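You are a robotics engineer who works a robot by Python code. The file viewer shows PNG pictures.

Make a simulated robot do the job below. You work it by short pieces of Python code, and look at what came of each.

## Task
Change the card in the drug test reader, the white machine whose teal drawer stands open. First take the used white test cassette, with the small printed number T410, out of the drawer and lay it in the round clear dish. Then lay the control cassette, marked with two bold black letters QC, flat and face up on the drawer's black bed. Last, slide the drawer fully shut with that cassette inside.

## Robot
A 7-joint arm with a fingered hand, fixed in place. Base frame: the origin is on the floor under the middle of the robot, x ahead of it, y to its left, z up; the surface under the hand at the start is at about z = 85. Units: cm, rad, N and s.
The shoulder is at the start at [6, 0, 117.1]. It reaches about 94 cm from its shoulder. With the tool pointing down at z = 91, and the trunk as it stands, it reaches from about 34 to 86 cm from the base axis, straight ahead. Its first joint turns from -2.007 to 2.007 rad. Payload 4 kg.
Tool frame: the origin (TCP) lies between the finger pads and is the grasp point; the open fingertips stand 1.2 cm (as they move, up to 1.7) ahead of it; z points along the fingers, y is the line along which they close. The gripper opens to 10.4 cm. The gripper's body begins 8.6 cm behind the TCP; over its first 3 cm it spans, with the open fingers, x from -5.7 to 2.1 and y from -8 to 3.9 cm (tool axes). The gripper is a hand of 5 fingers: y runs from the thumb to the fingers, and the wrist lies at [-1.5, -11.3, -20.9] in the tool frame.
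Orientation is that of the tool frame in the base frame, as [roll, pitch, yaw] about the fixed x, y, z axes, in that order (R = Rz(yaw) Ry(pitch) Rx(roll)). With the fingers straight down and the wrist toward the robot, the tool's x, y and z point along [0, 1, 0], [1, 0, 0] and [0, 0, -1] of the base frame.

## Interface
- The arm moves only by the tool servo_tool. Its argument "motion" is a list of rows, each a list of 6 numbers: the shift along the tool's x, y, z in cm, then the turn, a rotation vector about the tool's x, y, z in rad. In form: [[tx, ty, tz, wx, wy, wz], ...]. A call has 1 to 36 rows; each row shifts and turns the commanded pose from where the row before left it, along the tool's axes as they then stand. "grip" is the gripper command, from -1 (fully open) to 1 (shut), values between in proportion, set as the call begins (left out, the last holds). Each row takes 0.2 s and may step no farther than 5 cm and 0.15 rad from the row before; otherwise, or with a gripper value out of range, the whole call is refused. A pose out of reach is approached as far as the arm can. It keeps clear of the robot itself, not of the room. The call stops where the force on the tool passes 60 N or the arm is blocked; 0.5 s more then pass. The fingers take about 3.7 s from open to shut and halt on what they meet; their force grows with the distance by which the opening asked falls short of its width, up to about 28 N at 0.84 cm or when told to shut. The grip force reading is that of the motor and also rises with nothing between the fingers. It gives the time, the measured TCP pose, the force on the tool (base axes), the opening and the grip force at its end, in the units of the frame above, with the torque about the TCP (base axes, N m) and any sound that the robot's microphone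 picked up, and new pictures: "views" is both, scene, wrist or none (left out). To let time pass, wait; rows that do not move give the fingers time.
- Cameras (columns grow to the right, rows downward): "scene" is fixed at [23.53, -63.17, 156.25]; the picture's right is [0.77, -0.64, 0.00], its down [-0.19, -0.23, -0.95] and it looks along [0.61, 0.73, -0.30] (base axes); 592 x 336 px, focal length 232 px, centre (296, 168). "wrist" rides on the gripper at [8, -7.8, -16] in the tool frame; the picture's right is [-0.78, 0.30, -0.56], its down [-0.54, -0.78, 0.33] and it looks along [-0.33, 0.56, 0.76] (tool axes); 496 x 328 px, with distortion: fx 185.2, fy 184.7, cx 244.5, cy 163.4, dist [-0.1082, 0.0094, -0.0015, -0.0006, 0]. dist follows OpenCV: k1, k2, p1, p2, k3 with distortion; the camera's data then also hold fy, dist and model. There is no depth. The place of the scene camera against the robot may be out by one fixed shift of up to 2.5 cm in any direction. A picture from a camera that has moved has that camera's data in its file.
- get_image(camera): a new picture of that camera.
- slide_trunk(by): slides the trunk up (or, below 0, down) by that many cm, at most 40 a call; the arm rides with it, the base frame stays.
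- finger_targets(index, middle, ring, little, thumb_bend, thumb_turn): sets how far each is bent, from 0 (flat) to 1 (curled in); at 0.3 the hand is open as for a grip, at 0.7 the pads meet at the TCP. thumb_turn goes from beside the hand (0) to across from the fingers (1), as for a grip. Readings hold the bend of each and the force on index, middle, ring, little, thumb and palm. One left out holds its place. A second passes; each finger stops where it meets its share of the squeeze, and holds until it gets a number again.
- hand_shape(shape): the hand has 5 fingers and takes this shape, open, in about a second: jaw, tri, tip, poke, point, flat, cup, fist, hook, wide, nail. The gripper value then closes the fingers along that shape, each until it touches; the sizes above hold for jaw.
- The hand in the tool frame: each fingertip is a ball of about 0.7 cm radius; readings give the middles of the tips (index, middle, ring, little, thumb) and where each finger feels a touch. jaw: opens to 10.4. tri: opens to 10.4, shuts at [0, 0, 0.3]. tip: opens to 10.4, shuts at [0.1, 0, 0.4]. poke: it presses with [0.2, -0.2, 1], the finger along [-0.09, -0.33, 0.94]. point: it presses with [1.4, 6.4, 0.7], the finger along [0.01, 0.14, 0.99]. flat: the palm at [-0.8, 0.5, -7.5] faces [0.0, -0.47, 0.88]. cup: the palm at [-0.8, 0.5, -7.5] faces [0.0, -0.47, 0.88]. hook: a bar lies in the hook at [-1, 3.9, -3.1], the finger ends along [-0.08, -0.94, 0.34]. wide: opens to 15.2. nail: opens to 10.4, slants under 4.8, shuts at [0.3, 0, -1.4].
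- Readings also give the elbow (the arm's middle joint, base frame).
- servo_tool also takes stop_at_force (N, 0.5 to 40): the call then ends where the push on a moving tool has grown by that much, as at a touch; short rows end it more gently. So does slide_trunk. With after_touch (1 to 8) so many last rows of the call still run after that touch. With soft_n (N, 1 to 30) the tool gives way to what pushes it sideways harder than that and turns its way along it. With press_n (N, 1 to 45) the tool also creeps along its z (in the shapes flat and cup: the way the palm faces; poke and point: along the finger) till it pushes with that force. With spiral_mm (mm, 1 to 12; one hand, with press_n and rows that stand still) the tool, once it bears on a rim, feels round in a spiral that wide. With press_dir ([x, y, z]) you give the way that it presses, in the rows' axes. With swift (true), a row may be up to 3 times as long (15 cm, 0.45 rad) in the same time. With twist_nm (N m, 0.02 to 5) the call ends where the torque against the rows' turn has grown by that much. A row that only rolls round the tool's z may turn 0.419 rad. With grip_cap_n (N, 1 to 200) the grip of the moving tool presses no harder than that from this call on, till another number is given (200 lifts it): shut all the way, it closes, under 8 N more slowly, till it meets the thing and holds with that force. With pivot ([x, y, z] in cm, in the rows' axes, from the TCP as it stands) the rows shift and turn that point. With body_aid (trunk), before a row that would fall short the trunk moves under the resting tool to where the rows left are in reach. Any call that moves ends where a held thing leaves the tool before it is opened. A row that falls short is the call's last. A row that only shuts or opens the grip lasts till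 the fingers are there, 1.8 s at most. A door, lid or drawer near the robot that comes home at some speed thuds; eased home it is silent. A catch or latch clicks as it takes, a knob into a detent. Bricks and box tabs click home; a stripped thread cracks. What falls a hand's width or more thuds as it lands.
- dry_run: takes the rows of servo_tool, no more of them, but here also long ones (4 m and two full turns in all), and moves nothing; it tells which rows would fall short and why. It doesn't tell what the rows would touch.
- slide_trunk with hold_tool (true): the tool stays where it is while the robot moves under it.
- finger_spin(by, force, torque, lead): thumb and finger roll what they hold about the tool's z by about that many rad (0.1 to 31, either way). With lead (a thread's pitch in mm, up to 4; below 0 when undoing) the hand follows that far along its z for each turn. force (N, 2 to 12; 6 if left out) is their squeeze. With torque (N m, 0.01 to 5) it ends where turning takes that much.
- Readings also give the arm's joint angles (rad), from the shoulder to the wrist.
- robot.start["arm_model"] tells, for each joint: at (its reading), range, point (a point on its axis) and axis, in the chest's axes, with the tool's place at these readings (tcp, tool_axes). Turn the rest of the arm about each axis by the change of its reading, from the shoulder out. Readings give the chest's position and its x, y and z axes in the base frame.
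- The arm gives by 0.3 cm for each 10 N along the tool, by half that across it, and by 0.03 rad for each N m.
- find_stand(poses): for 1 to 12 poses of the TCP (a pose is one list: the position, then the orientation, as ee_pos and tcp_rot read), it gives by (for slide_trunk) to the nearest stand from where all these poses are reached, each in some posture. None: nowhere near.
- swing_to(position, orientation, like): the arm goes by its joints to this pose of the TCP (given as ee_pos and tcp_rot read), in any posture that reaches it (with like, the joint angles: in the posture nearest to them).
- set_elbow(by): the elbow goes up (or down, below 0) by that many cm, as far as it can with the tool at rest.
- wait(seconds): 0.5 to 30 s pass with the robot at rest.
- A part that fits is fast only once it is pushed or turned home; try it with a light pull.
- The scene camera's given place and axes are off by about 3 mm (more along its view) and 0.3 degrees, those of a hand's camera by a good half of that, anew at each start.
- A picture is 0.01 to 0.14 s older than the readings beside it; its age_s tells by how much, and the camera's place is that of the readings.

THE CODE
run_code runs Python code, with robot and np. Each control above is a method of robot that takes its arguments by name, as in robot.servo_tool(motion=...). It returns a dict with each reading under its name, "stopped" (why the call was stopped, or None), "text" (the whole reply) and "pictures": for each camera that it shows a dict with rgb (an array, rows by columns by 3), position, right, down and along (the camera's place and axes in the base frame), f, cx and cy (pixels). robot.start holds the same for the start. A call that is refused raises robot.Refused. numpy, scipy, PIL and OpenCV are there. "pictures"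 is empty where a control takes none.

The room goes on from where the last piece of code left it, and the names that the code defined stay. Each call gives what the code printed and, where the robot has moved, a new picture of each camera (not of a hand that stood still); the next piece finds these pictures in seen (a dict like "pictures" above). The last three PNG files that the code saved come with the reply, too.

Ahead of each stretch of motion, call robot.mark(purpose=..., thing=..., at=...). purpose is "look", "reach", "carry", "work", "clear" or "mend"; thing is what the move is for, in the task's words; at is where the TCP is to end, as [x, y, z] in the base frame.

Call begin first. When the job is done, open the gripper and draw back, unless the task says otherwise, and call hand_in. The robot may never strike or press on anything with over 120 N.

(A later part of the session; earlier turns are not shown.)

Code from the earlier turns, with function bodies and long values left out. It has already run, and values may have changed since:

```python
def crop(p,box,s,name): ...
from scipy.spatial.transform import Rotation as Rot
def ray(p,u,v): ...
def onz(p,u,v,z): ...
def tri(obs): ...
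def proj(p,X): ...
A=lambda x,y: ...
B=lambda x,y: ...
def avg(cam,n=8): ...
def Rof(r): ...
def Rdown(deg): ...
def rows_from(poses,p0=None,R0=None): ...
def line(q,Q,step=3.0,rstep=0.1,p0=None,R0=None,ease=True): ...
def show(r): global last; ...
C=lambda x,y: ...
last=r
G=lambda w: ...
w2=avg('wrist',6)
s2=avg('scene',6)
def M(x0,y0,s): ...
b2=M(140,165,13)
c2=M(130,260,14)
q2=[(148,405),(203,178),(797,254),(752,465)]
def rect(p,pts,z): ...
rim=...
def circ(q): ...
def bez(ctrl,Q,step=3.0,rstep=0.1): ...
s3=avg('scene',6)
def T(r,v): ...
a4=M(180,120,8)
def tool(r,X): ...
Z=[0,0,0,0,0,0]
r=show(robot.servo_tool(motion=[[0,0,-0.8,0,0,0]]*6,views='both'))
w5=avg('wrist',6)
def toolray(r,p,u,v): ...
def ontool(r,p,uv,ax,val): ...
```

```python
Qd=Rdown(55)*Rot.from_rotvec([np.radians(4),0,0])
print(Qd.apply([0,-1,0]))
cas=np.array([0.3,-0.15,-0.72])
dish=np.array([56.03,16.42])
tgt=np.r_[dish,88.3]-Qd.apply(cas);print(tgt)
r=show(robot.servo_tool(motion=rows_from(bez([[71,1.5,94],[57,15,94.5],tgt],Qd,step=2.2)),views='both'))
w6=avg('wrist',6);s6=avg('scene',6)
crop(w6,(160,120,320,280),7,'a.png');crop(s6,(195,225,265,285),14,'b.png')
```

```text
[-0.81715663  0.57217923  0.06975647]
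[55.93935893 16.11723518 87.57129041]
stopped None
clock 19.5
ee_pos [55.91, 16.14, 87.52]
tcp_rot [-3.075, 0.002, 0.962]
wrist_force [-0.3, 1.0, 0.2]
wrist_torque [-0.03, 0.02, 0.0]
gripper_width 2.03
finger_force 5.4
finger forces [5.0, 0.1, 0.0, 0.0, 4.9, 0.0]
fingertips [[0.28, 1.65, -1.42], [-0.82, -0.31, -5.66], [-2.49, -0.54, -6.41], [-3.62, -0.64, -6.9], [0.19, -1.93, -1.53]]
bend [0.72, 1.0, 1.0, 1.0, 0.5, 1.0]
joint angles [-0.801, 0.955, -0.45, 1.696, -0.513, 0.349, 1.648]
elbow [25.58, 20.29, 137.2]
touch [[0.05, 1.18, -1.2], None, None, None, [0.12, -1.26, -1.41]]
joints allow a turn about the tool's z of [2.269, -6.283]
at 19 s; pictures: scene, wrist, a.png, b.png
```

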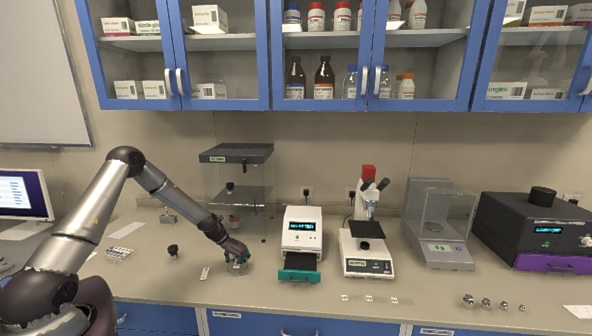

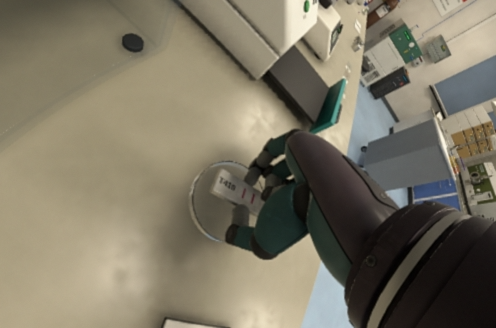

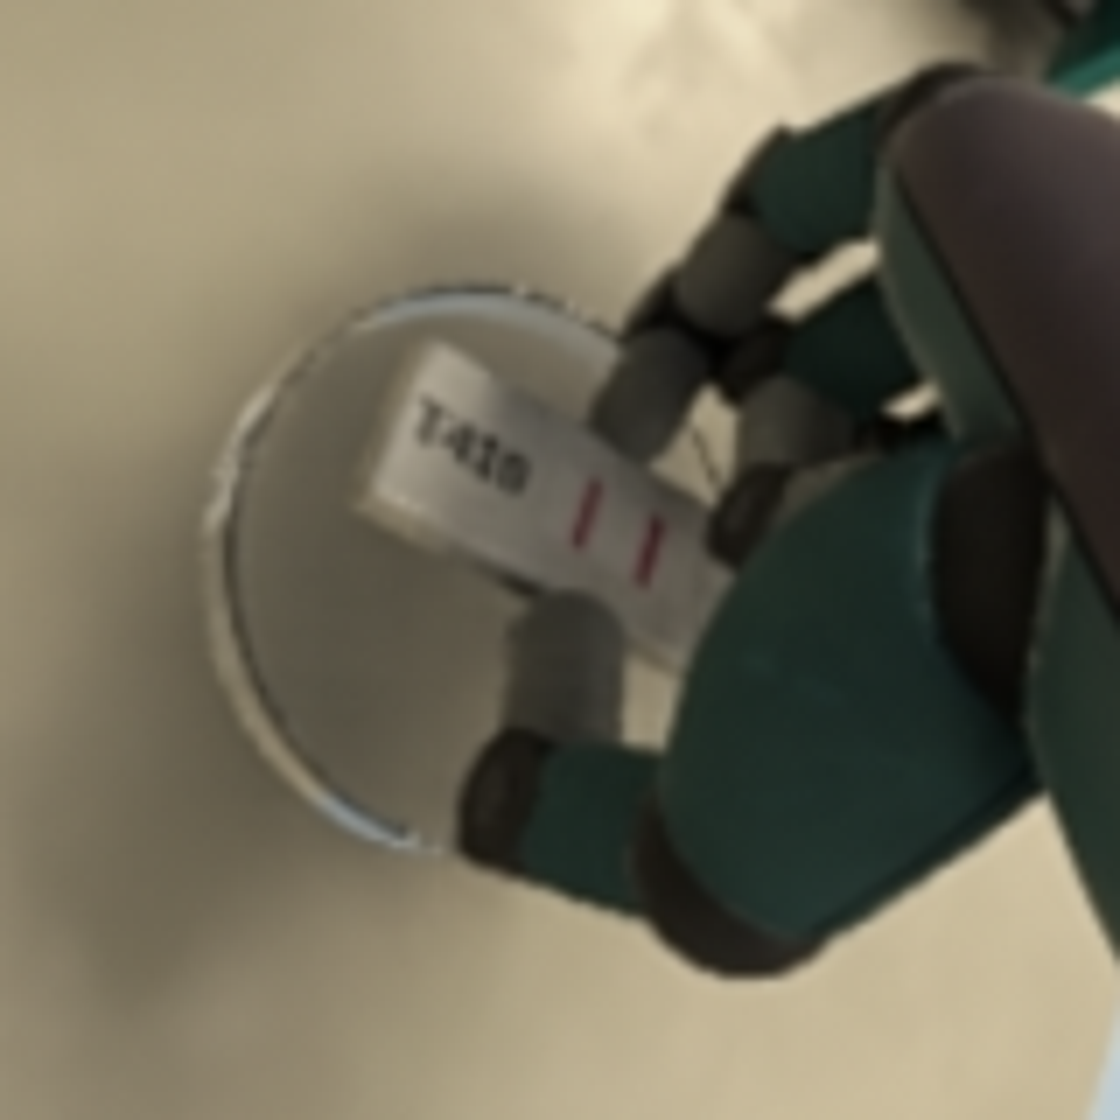

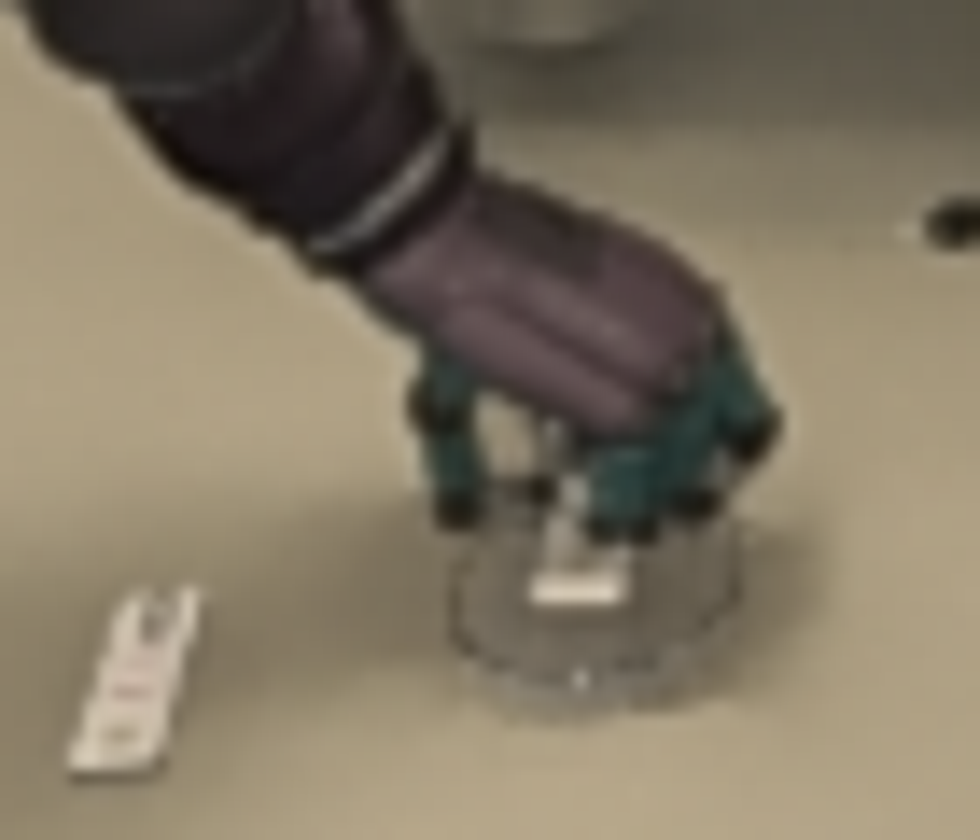

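```python
a6=M(160,120,7)
rim6=[(405,835),(340,795),(280,730),(243,650),(228,560),(237,470),(270,400),(320,345),(390,302),(460,288),(540,298),(600,328),(700,435),(716,475)]
for z in (85.5,86,86.3,86.6,87):
    q=np.array([onz(w6,*a6(*v),z) for v in rim6]);c,rr=circ(q)
    print(z,c,rr,np.std(np.linalg.norm(q[:,:2]-c,axis=1)).round(3),circ(np.array([onz(w2,*b2(*v),z) for v in rim])))
print(T(last,cas),[T(last,v).round(2) for v in ([3.8,-1.35,-.75],[3.8,1.05,-.75],[-3.2,1.05,-.75],[-3.2,-1.35,-.75])])
print([onz(w6,u,v,85.7) for u,v in [(165.5,318),(225,328)]])
```

```text
85.5 [55.9  15.88] 4.66 0.039 (array([56.1 , 16.22]), np.float64(4.47))
86 [55.87 16.17] 4.54 0.038 (array([56.05, 16.37]), np.float64(4.41))
86.3 [55.85 16.34] 4.46 0.037 (array([56.02, 16.46]), np.float64(4.37))
86.6 [55.84 16.52] 4.39 0.036 (array([55.99, 16.55]), np.float64(4.33))
87 [55.82 16.75] 4.29 0.036 (array([55.95, 16.67]), np.float64(4.28))
[55.99892248 16.44548805 88.2477842 ] [array([57.02, 20.  , 88.35]), array([58.98, 18.63, 88.19]), array([54.98, 12.89, 88.2 ]), array([53.02, 14.26, 88.36])]
[array([46.48122066, 24.42620315, 85.7       ]), array([43.34728594, 19.23046772, 85.7       ])]
at 19 s; pictures: none, as the robot has not moved
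```

```python
p1=np.r_[55.85,16.52,86.7]-Qd.apply(cas);p2=p1-[0,0,1.5]
P=line(p1,Qd,step=0.5,ease=False)+line(p2,Qd,step=0.13,p0=p1,R0=Qd,ease=False)
r=show(robot.servo_tool(motion=rows_from(P),stop_at_force=2,views='both'))
w7=avg('wrist',6);s7=avg('scene',6)
crop(w7,(160,120,320,280),7,'a.png');crop(s7,(195,225,265,285),14,'b.png')
```

```text
stopped stopped in row 15: the force on the tool changed by as much as was asked; the commanded pose now lies on the row's line, as far along as the tool got
clock 23.0
ee_pos [55.95, 16.24, 85.0]
tcp_rot [-3.075, 0.002, 0.962]
wrist_force [-0.7, -0.4, 0.8]
wrist_torque [0.02, 0.0, 0.0]
gripper_width 2.01
finger_force 4.9
finger forces [5.5, 0.1, 0.0, 0.0, 5.7, 0.1]
fingertips [[0.28, 1.65, -1.42], [-0.82, -0.31, -5.66], [-2.49, -0.54, -6.41], [-3.62, -0.64, -6.9], [0.19, -1.93, -1.53]]
bend [0.72, 1.0, 1.0, 1.0, 0.5, 1.0]
joint angles [-0.815, 1.025, -0.464, 1.679, -0.501, 0.307, 1.677]
elbow [26.5, 22.01, 135.56]
touch [[0.14, 1.2, -1.18], None, None, None, [0.08, -1.26, -1.44]]
joints allow a turn about the tool's z of [2.269, -6.283]
stopped in row 15 the force on the tool changed by as much as was asked; the commanded pose now lies on the row's line, as far along as the tool got
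at 23 s; pictures: scene, wrist, a.png, b.png
```

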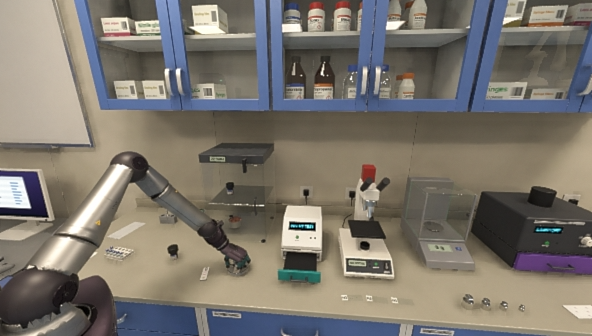

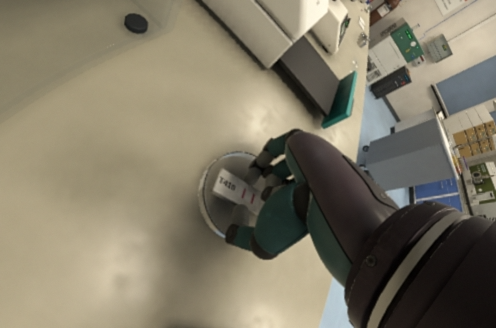

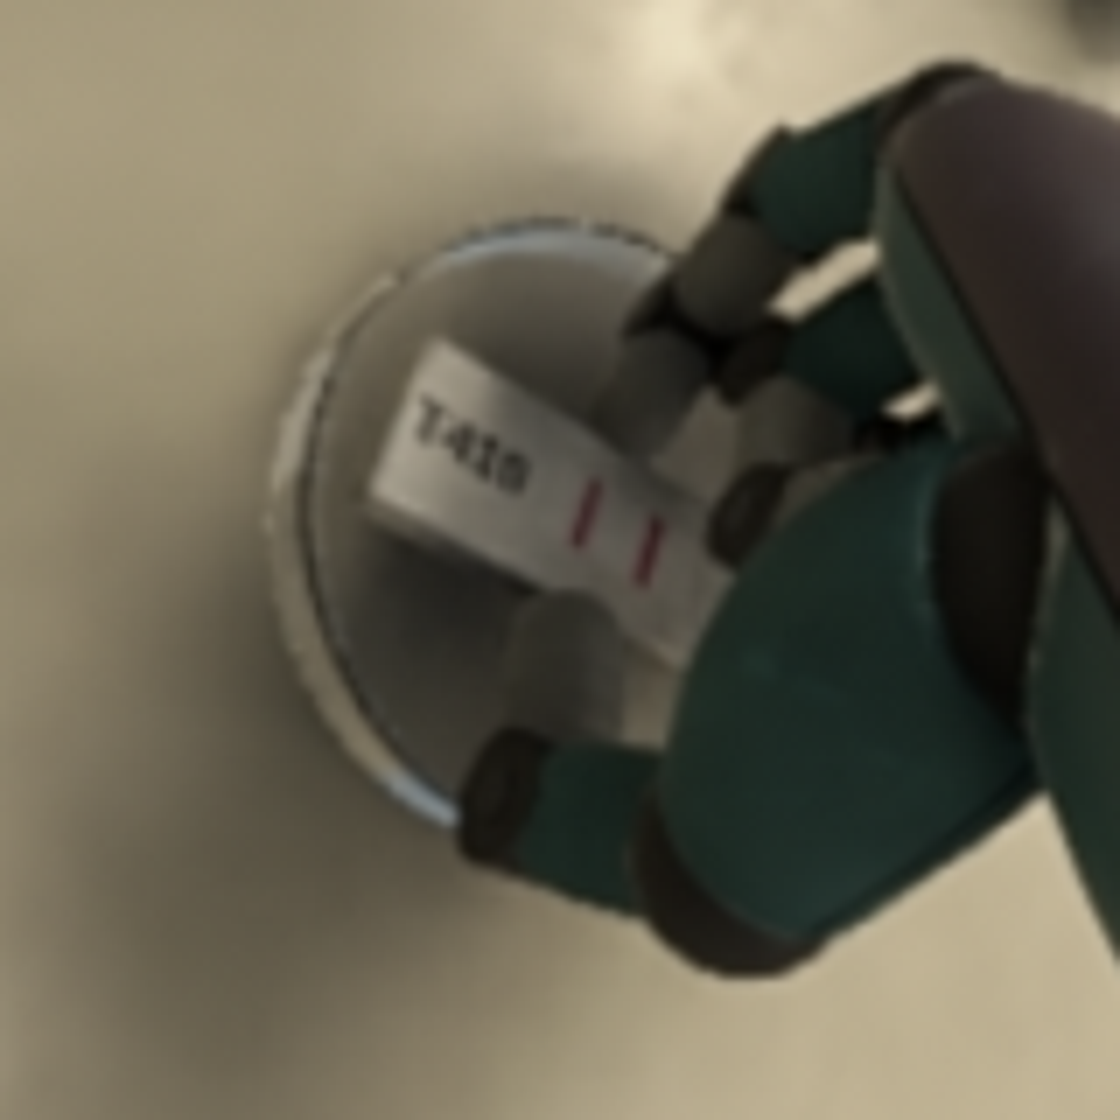

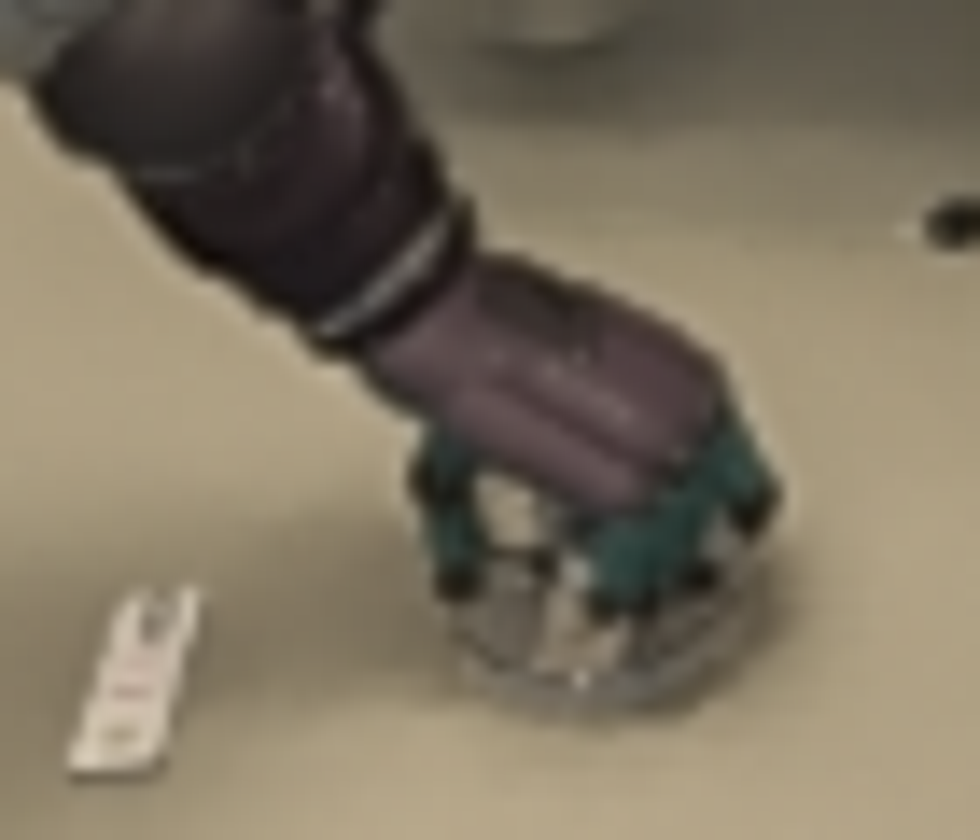

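```python
robot.mark(purpose='clear',thing='used test cassette T410',at=[55.95,16.24,85.2])
r=show(robot.servo_tool(motion=[Z,Z,[0,0,-0.1,0,0,0],[0,0,-0.1,0,0,0]],grip=G(3.1),views='wrist'))
crop(r['pictures']['wrist'],(160,120,320,280),7,'a.png')
if r['gripper_width']>2.8 and max(r['finger forces'])<3:
    Qq=Rdown(59.2);qcc=np.array([43.76,21.96])
    tq=np.r_[qcc,88.0]-Qq.apply([0.25,-0.08,0])
    robot.mark(purpose='reach',thing='control cassette QC',at=[float(tq[0]),float(tq[1]),84.3])
    p=np.array(last['ee_pos'])
    r=show(robot.servo_tool(motion=rows_from(bez([p+[0,0,5],p+[0,0,7],tq+[0,0,3],tq],Qq,step=1.6)),views='both'))
    w8=avg('wrist',6);s8=avg('scene',6)
    crop(w8,(140,60,320,280),5,'b.png');crop(s8,(175,225,265,285),12,'c.png')
```

```text
stopped None
clock 24.9
ee_pos [55.66, 16.13, 85.2]
tcp_rot [-3.075, 0.003, 0.964]
wrist_force [-0.2, 0.5, 1.2]
wrist_torque [0.01, 0.0, 0.02]
gripper_width 3.25
finger_force 0.1
finger forces [1.7, 0.1, 0.1, 0.0, 1.5, 0.0]
fingertips [[0.11, 2.38, -1.27], [-0.82, -0.31, -5.66], [-2.49, -0.54, -6.41], [-3.62, -0.64, -6.9], [0.18, -2.48, -1.54]]
bend [0.69, 1.0, 1.0, 1.0, 0.48, 1.0]
joint angles [-0.815, 1.019, -0.464, 1.682, -0.501, 0.311, 1.676]
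elbow [26.35, 21.79, 135.55]
touch [[-0.13, 4.54, -1.35], None, None, None, [-0.04, -3.56, -0.92]]
joints allow a turn about the tool's z of [2.269, -6.283]
stopped None
clock 27.9
ee_pos [43.92, 21.81, 87.95]
tcp_rot [-3.135, 0.002, 1.026]
wrist_force [0.4, -0.8, -0.4]
wrist_torque [0.04, 0.0, 0.01]
gripper_width 3.08
finger_force 0.1
finger forces [0.1, 0.0, 0.0, 0.0, 0.1, 0.0]
fingertips [[0.11, 2.38, -1.27], [-0.98, -0.32, -4.84], [-2.45, -0.73, -5.57], [-3.61, -0.79, -6.16], [0.17, -2.37, -1.49]]
bend [0.7, 0.93, 0.95, 0.96, 0.5, 1.0]
joint angles [-1.297, 0.932, -0.641, 1.97, -0.485, 0.29, 1.908]
elbow [13.59, 27.13, 138.14]
joints allow a turn about the tool's z of [2.618, -6.283]
at 28 s; pictures: scene, wrist, a.png, b.png, c.png
```

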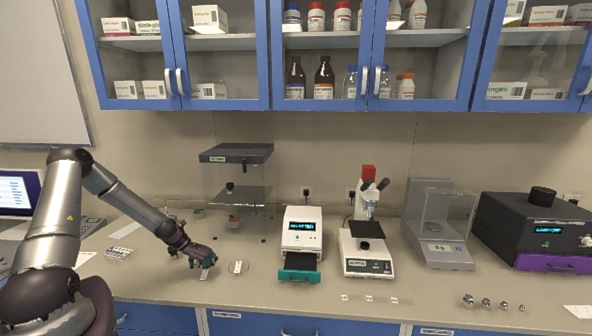

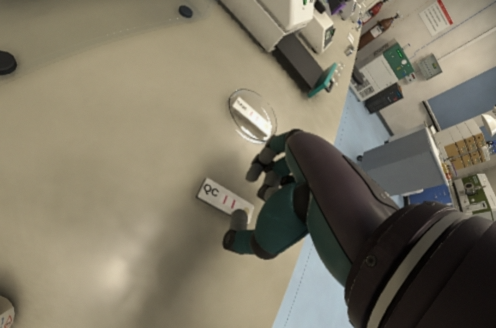

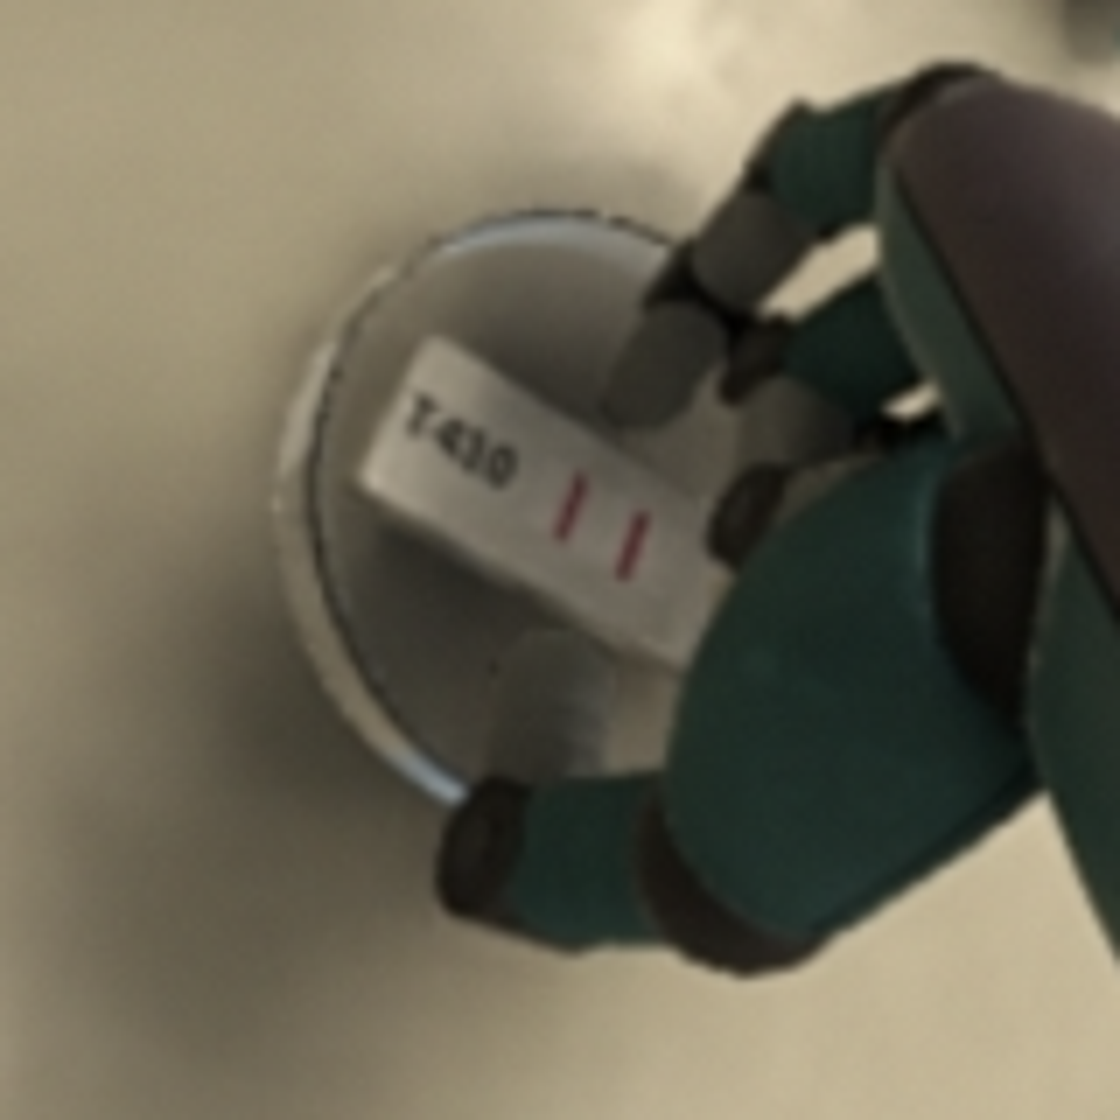

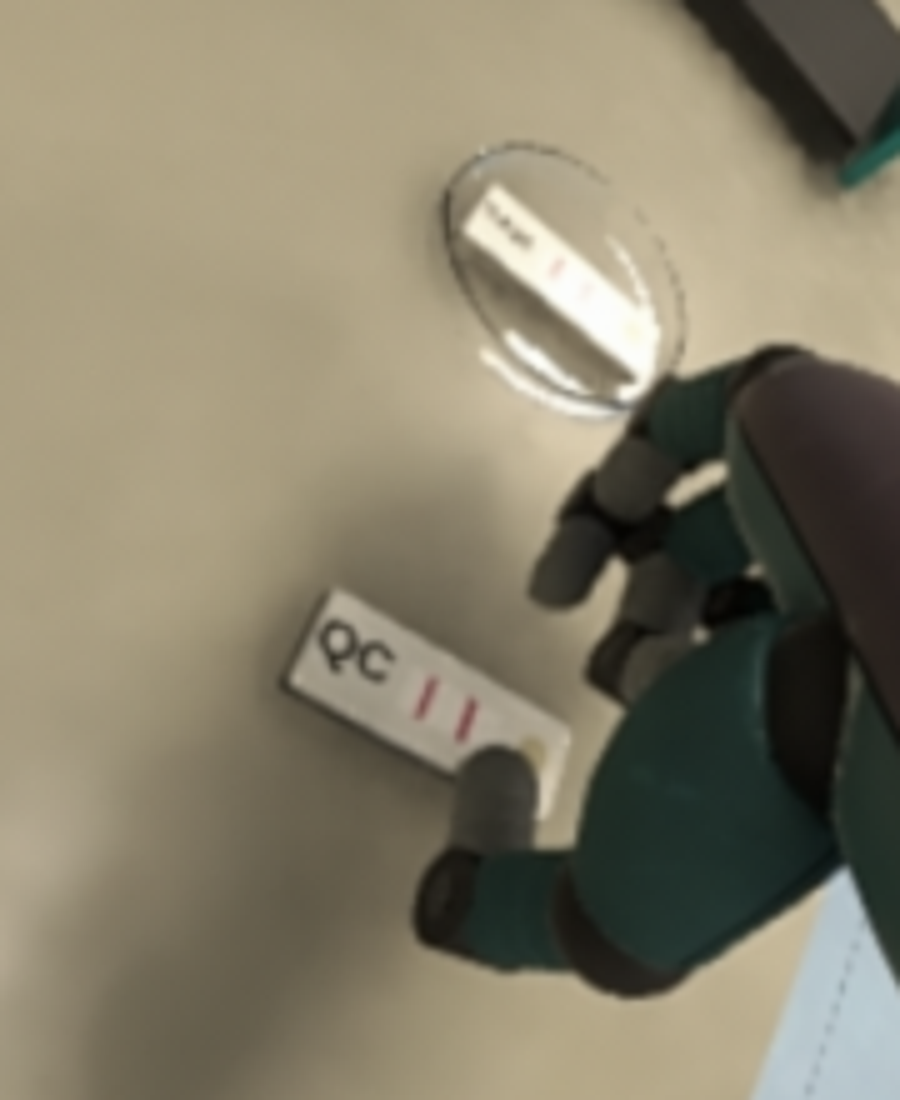

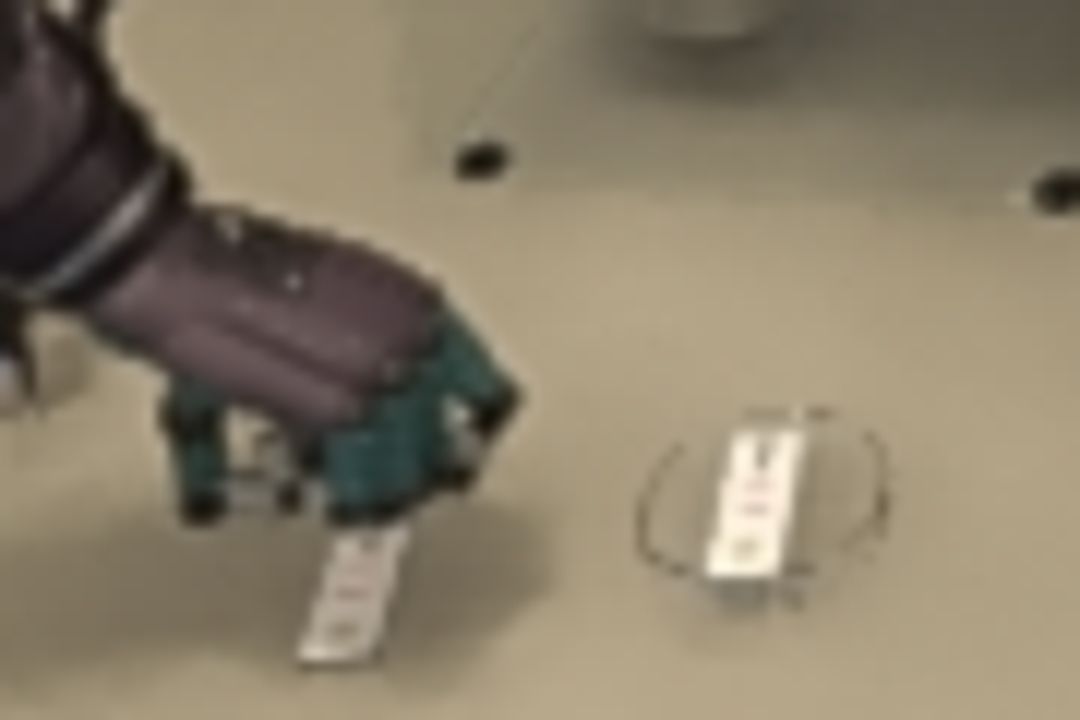

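```python
a8=M(140,60,5)
q8=[(287,680),(335,588),(571,730),(545,822)]
for u,v in zip(q2,q8): print(tri([(w2,*c2(*u)),(w8,*a8(*v))]))
for z in (85.6,85.8): rect(w8,[a8(*v) for v in q8],z)
d8=[(464,231),(494,185),(666,325),(643,383)]
for z in (85.9,86.5,87.2): rect(w8,[a8(*v) for v in d8],z)
c8=M(175,225,12)
for u,v in zip(d8,[(735,428),(805,430),(777,577),(706,573)]): print(tri([(w8,*a8(*u)),(s8,*c8(*v))]))
print(tri([(w8,*a8(571,730)),(s8,*c8(372,660))]),tri([(w8,*a8(545,822)),(s8,*c8(298,657))]))
print(circ(np.array([onz(w8,*a8(*v),86.5) for v in [(445,210),(460,170),(520,144),(600,178),(668,250),(684,320),(630,405),(560,400),(500,355),(460,280)]])))
```

```text
(array([44.56, 25.56, 85.77]), [0.07, 0.07])
(array([46.59, 24.36, 85.82]), [0.02, 0.02])
(array([43.04, 18.41, 85.72]), [0.03, 0.03])
(array([40.98, 19.62, 85.73]), [0.0, 0.0])
z 85.6 c [43.84 21.93 85.6 ] sides [7.05 2.4  6.94 2.41] ang 58.8
z 85.8 c [43.81 22.04 85.8 ] sides [6.98 2.37 6.87 2.38] ang 58.8
z 85.9 c [56.32 15.92 85.9 ] sides [7.06 2.44 7.1  2.85] ang 57.7
z 86.5 c [55.83 16.47 86.5 ] sides [6.82 2.36 6.86 2.76] ang 57.7
z 87.2 c [55.26 17.11 87.2 ] sides [6.55 2.27 6.59 2.65] ang 57.7
(array([57.59, 19.75, 86.37]), [0.61, 0.61])
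(array([59.72, 18.27, 86.15]), [0.54, 0.54])
(array([55.74, 12.32, 86.18]), [0.27, 0.27])
(array([53.64, 13.87, 86.24]), [0.52, 0.52])
(array([43.57, 18.25, 85.64]), [0.5, 0.5]) (array([41.55, 19.67, 85.97]), [0.58, 0.58])
(array([56.24, 16.19]), np.float64(4.5))
at 28 s; pictures: none, as the robot has not moved
```

```python
Qq=Rdown(58.9)
tq=np.r_[43.8,22.0,84.55]-Qq.apply([0.25,-0.05,0]);print(tq)
robot.mark(purpose='reach',thing='control cassette QC',at=[float(tq[0]),float(tq[1]),84.3])
r=show(robot.servo_tool(motion=rows_from(bez([tq+[0,0,2.5],tq],Qq,step=0.7)),grip=G(3.6),stop_at_force=3))
r=show(robot.servo_tool(motion=[Z]*6,press_n=3,views='wrist'))
crop(r['pictures']['wrist'],(180,120,320,260),8,'a.png')
```

```text
[43.71368002 21.76010656 84.55      ]
stopped None
clock 29.7
ee_pos [43.73, 21.84, 84.62]
tcp_rot [3.138, -0.004, 1.026]
wrist_force [0.4, -0.6, -0.4]
wrist_torque [-0.01, 0.03, -0.02]
gripper_width 3.43
finger_force 0.1
finger forces [0.0, 0.1, 0.1, 0.0, 0.0, 0.0]
fingertips [[0.19, 2.42, -1.22], [-0.98, -0.32, -4.84], [-2.45, -0.73, -5.57], [-3.61, -0.79, -6.16], [0.17, -2.65, -1.54]]
bend [0.67, 0.93, 0.95, 0.96, 0.47, 1.0]
joint angles [-1.319, 1.051, -0.648, 1.948, -0.454, 0.222, 1.962]
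elbow [13.45, 29.38, 134.49]
joints allow a turn about the tool's z of [2.618, -4.712]
stopped None
clock 31.1
ee_pos [43.62, 21.78, 84.38]
tcp_rot [3.136, -0.004, 1.026]
wrist_force [0.3, 0.5, 2.9]
wrist_torque [0.05, -0.02, 0.0]
gripper_width 3.53
finger_force 0.1
finger forces [2.0, 0.0, 0.1, 0.1, 0.9, 0.0]
fingertips [[0.16, 2.47, -1.36], [-0.98, -0.32, -4.84], [-2.45, -0.73, -5.57], [-3.61, -0.79, -6.16], [0.17, -2.65, -1.54]]
bend [0.68, 0.93, 0.95, 0.96, 0.47, 1.0]
joint angles [-1.321, 1.065, -0.649, 1.946, -0.45, 0.215, 1.967]
elbow [13.53, 29.49, 134.05]
mean force [0.09, 0.08, 1.19]
touch [[0.48, 2.18, -0.69], None, None, None, [0.09, -2.54, -0.74]]
joints allow a turn about the tool's z of [2.618, -4.538]
at 31 s; pictures: scene, wrist, a.png
```

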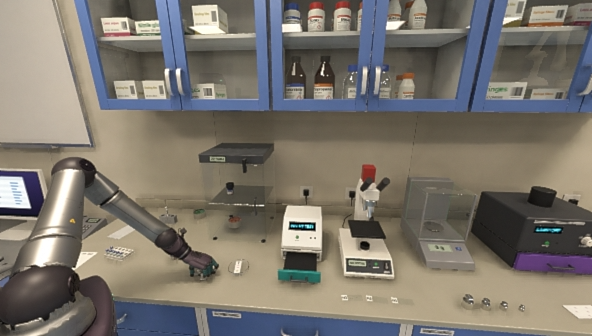

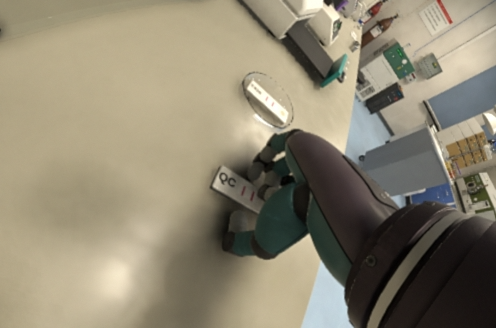

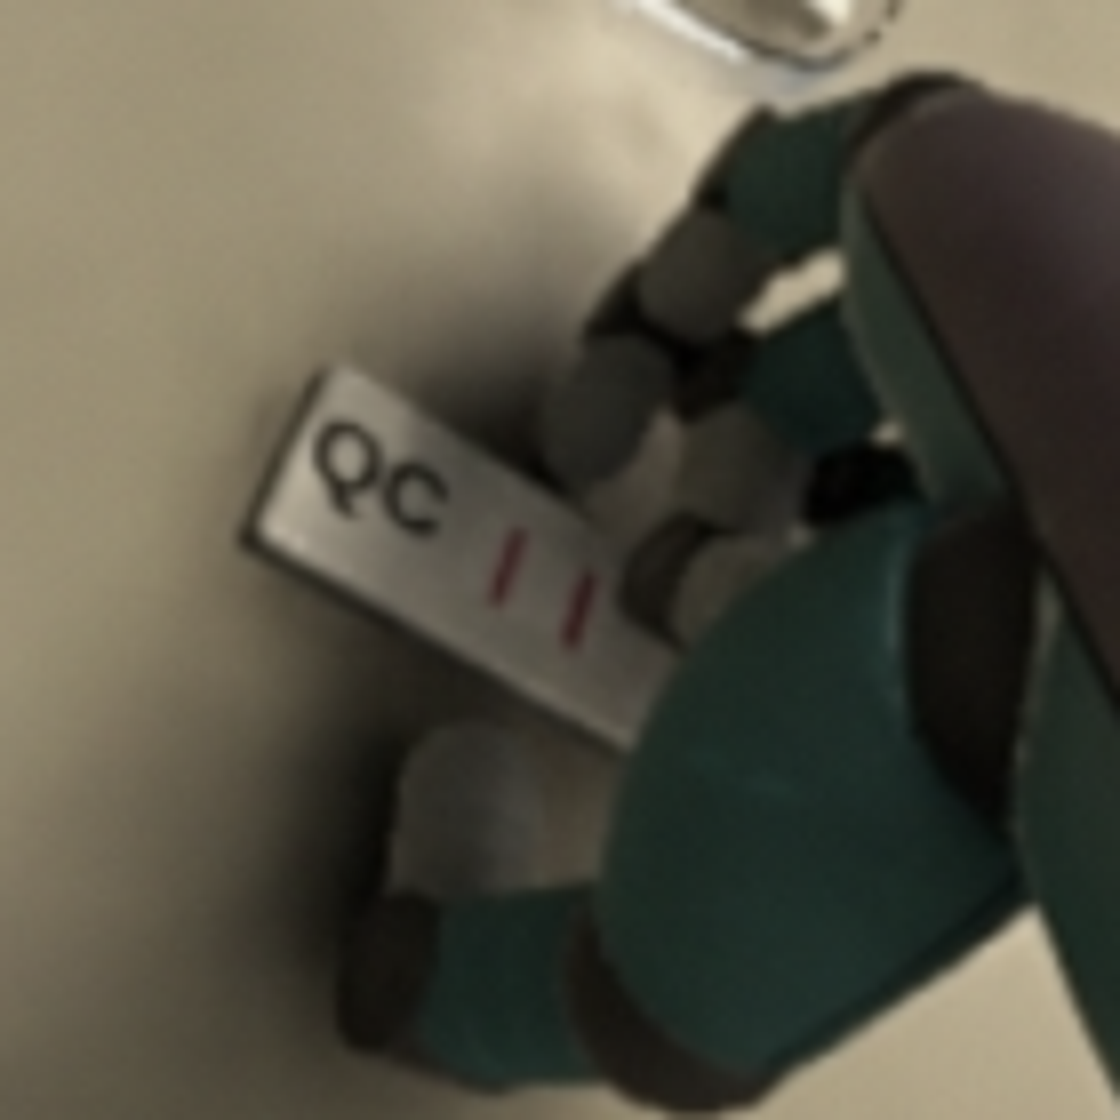

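```python
r=show(robot.servo_tool(motion=[Z]*8,grip=1,grip_cap_n=5,press_n=3))
if 1.7<r['gripper_width']<2.6:
    robot.mark(purpose='carry',thing='control cassette QC',at=[75.6,-2.2,86.95])
    r=show(robot.servo_tool(motion=[[0,0,-0.8,0,0,0]]*5,views='wrist'))
w9=avg('wrist',4)
crop(w9,(180,120,320,260),8,'a.png');crop(avg('scene',4),(175,225,265,285),12,'b.png')
```

```text
stopped None
clock 33.6
ee_pos [43.61, 21.75, 84.39]
tcp_rot [3.136, -0.004, 1.026]
wrist_force [0.3, 0.0, 3.1]
wrist_torque [-0.01, -0.04, -0.02]
gripper_width 2.03
finger_force 5.2
finger forces [7.5, 0.0, 0.1, 0.0, 5.9, 0.0]
fingertips [[0.34, 1.72, -1.35], [-0.92, -0.29, -5.72], [-2.47, -0.52, -6.42], [-3.65, -0.63, -6.97], [0.31, -1.88, -1.49]]
bend [0.72, 1.0, 1.0, 1.0, 0.5, 1.0]
joint angles [-1.321, 1.063, -0.649, 1.946, -0.45, 0.215, 1.967]
elbow [13.54, 29.65, 134.08]
mean force [0.21, -0.63, 2.87]
touch [[0.3, 1.19, -0.96], None, None, None, [0.2, -1.29, -1.32]]
joints allow a turn about the tool's z of [2.618, -4.538]
stopped None
clock 35.1
ee_pos [43.75, 21.72, 88.12]
tcp_rot [3.138, -0.004, 1.026]
wrist_force [-0.5, 0.0, 0.7]
wrist_torque [0.0, 0.0, 0.02]
gripper_width 1.95
finger_force 5.1
finger forces [5.3, 0.0, 0.0, 0.1, 5.2, 0.0]
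fingertips [[0.26, 1.75, -1.26], [-0.92, -0.29, -5.72], [-2.47, -0.52, -6.42], [-3.65, -0.63, -6.97], [0.19, -1.89, -1.49]]
bend [0.72, 1.0, 1.0, 1.0, 0.5, 1.0]
joint angles [-1.325, 0.939, -0.663, 1.981, -0.464, 0.281, 1.904]
elbow [12.98, 27.45, 137.85]
touch [[0.22, 1.1, -1.25], None, None, None, [0.12, -1.26, -1.24]]
joints allow a turn about the tool's z of [2.618, -6.283]
at 35 s; pictures: scene, wrist, a.png, b.png
```

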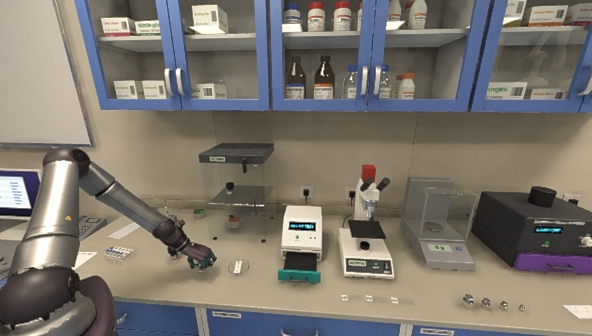

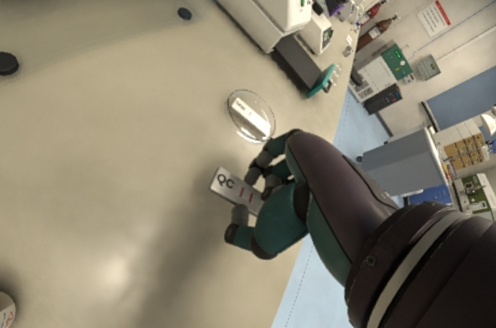

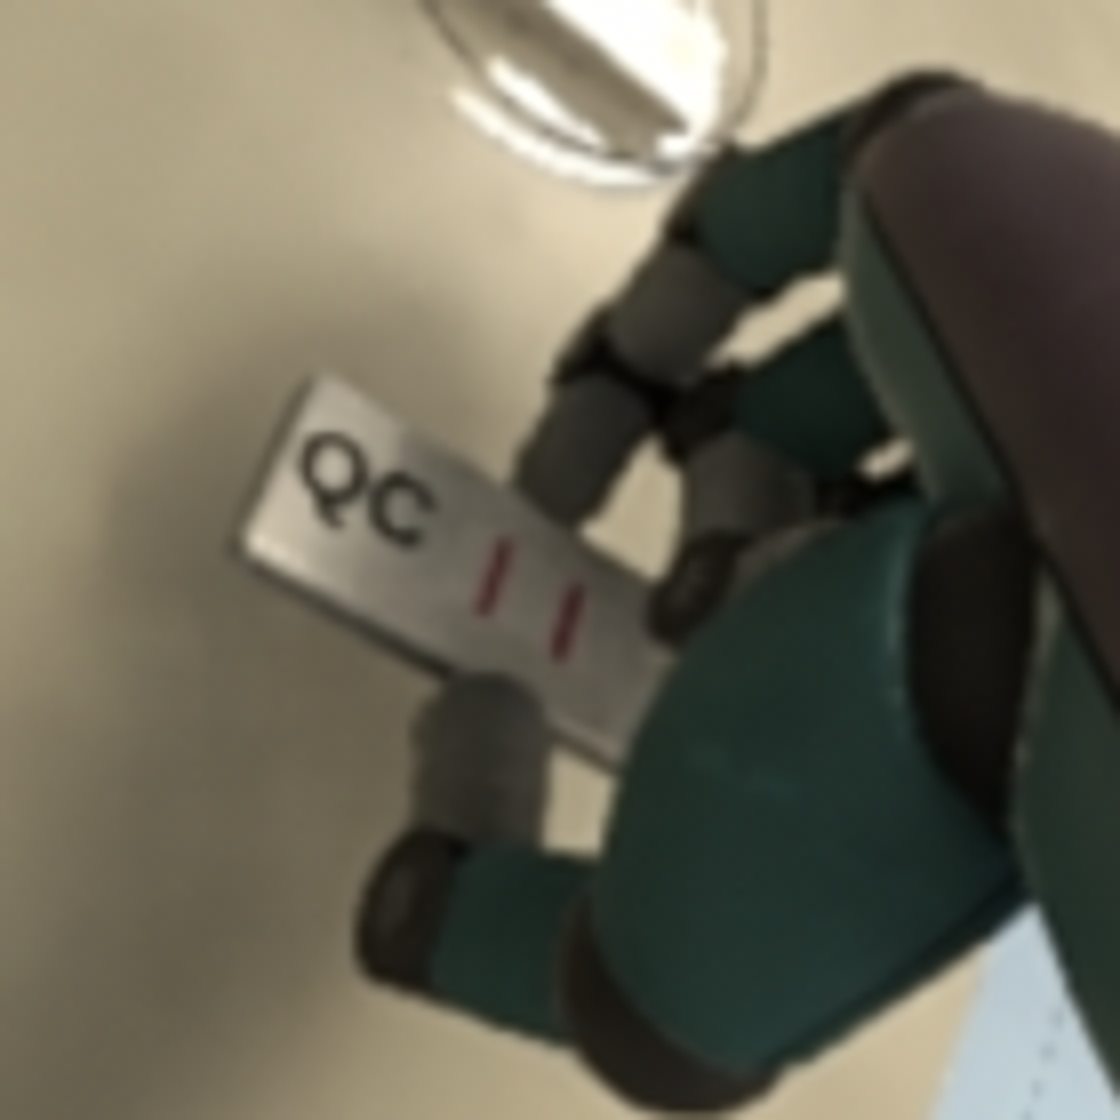

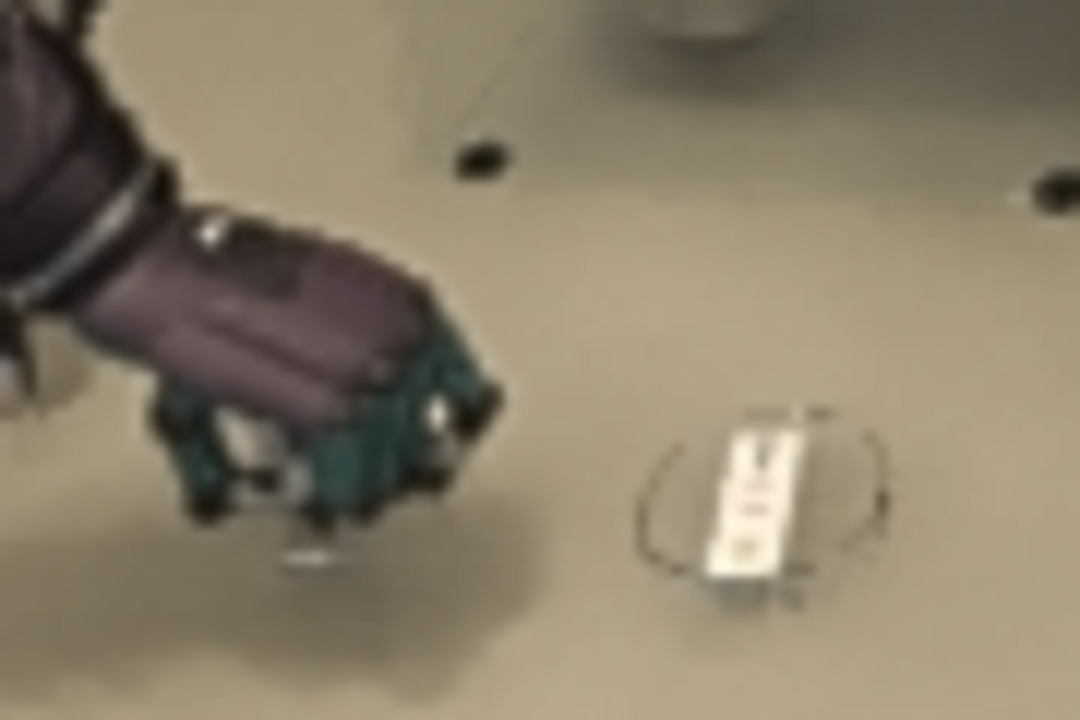

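```python
Qb=Rdown(45)
tb=np.array([75.62,-2.15,90.0])
P=bez([[46,21,96],[68,6,97],tb+[0,0,8],tb],Qb,step=2.4)
print(np.array([p for p,_ in P]).round(1))
r=show(robot.servo_tool(motion=rows_from(P),views='wrist'))
crop(r['pictures']['wrist'],(180,120,320,260),8,'a.png')
if r['stopped'] is None and r['gripper_width']>1.7:
    p1=np.array([75.65,-2.1,87.5]);p2=p1-[0,0,0.9]
    P=line(p1,Qb,step=0.5,ease=False)+line(p2,Qb,step=0.12,p0=p1,R0=Qb,ease=False)
    r=show(robot.servo_tool(motion=rows_from(P),stop_at_force=2,views='wrist'))
    crop(r['pictures']['wrist'],(180,120,320,260),8,'b.png')
```

```text
[[44.1 21.6 89. ]
 [44.9 21.1 90.1]
 [46.2 20.4 91.2]
 [47.8 19.3 92.3]
 [49.8 18.  93.2]
 [51.9 16.5 94. ]
 [54.3 14.9 94.6]
 [56.8 13.1 95.2]
 [59.3 11.2 95.6]
 [61.9  9.3 95.9]
 [64.4  7.4 96.1]
 [66.8  5.5 96.1]
 [69.1  3.6 95.9]
 [71.2  1.9 95.6]
 [73.   0.3 94.9]
 [74.5 -1.  93.8]
 [75.3 -1.8 92.3]
 [75.6 -2.1 91. ]
 [75.6 -2.2 90. ]]
stopped None
clock 39.4
ee_pos [75.65, -1.84, 89.94]
tcp_rot [-3.14, 0.004, 0.796]
wrist_force [-1.0, 0.3, -0.1]
wrist_torque [-0.02, 0.0, 0.03]
gripper_width 1.94
finger_force 5.3
finger forces [5.3, 0.1, 0.1, 0.0, 5.3, 0.0]
fingertips [[0.26, 1.75, -1.26], [-0.92, -0.29, -5.72], [-2.47, -0.52, -6.42], [-3.65, -0.63, -6.97], [0.19, -1.89, -1.49]]
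bend [0.72, 1.0, 1.0, 1.0, 0.5, 1.0]
joint angles [-0.253, 1.178, -0.353, 1.042, -0.354, 0.576, 1.216]
elbow [37.27, 8.18, 130.8]
touch [[0.21, 1.19, -1.29], None, None, None, [0.21, -1.23, -1.32]]
joints allow a turn about the tool's z of [0.873, -2.094]
stopped stopped in row 13: the force on the tool changed by as much as was asked; the commanded pose now lies on the row's line, as far along as the tool got
clock 42.9
ee_pos [75.85, -2.29, 86.81]
tcp_rot [-3.14, -0.001, 0.777]
wrist_force [-1.3, -0.4, 0.1]
wrist_torque [0.01, -0.01, 0.02]
gripper_width 2.1
finger_force 4.8
finger forces [6.4, 0.0, 0.1, 0.1, 6.3, 0.0]
fingertips [[0.29, 1.69, -1.46], [-0.92, -0.29, -5.72], [-2.47, -0.52, -6.42], [-3.65, -0.63, -6.97], [0.19, -1.89, -1.49]]
bend [0.72, 1.0, 1.0, 1.0, 0.5, 1.0]
joint angles [-0.253, 1.248, -0.367, 1.007, -0.346, 0.555, 1.255]
elbow [38.13, 8.2, 128.31]
touch [[0.13, 1.17, -1.12], None, None, None, [0.26, -1.39, -1.34]]
joints allow a turn about the tool's z of [0.698, -2.094]
stopped in row 13 the force on the tool changed by as much as was asked; the commanded pose now lies on the row's line, as far along as the tool got
at 43 s; pictures: scene, wrist, a.png, b.png
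```

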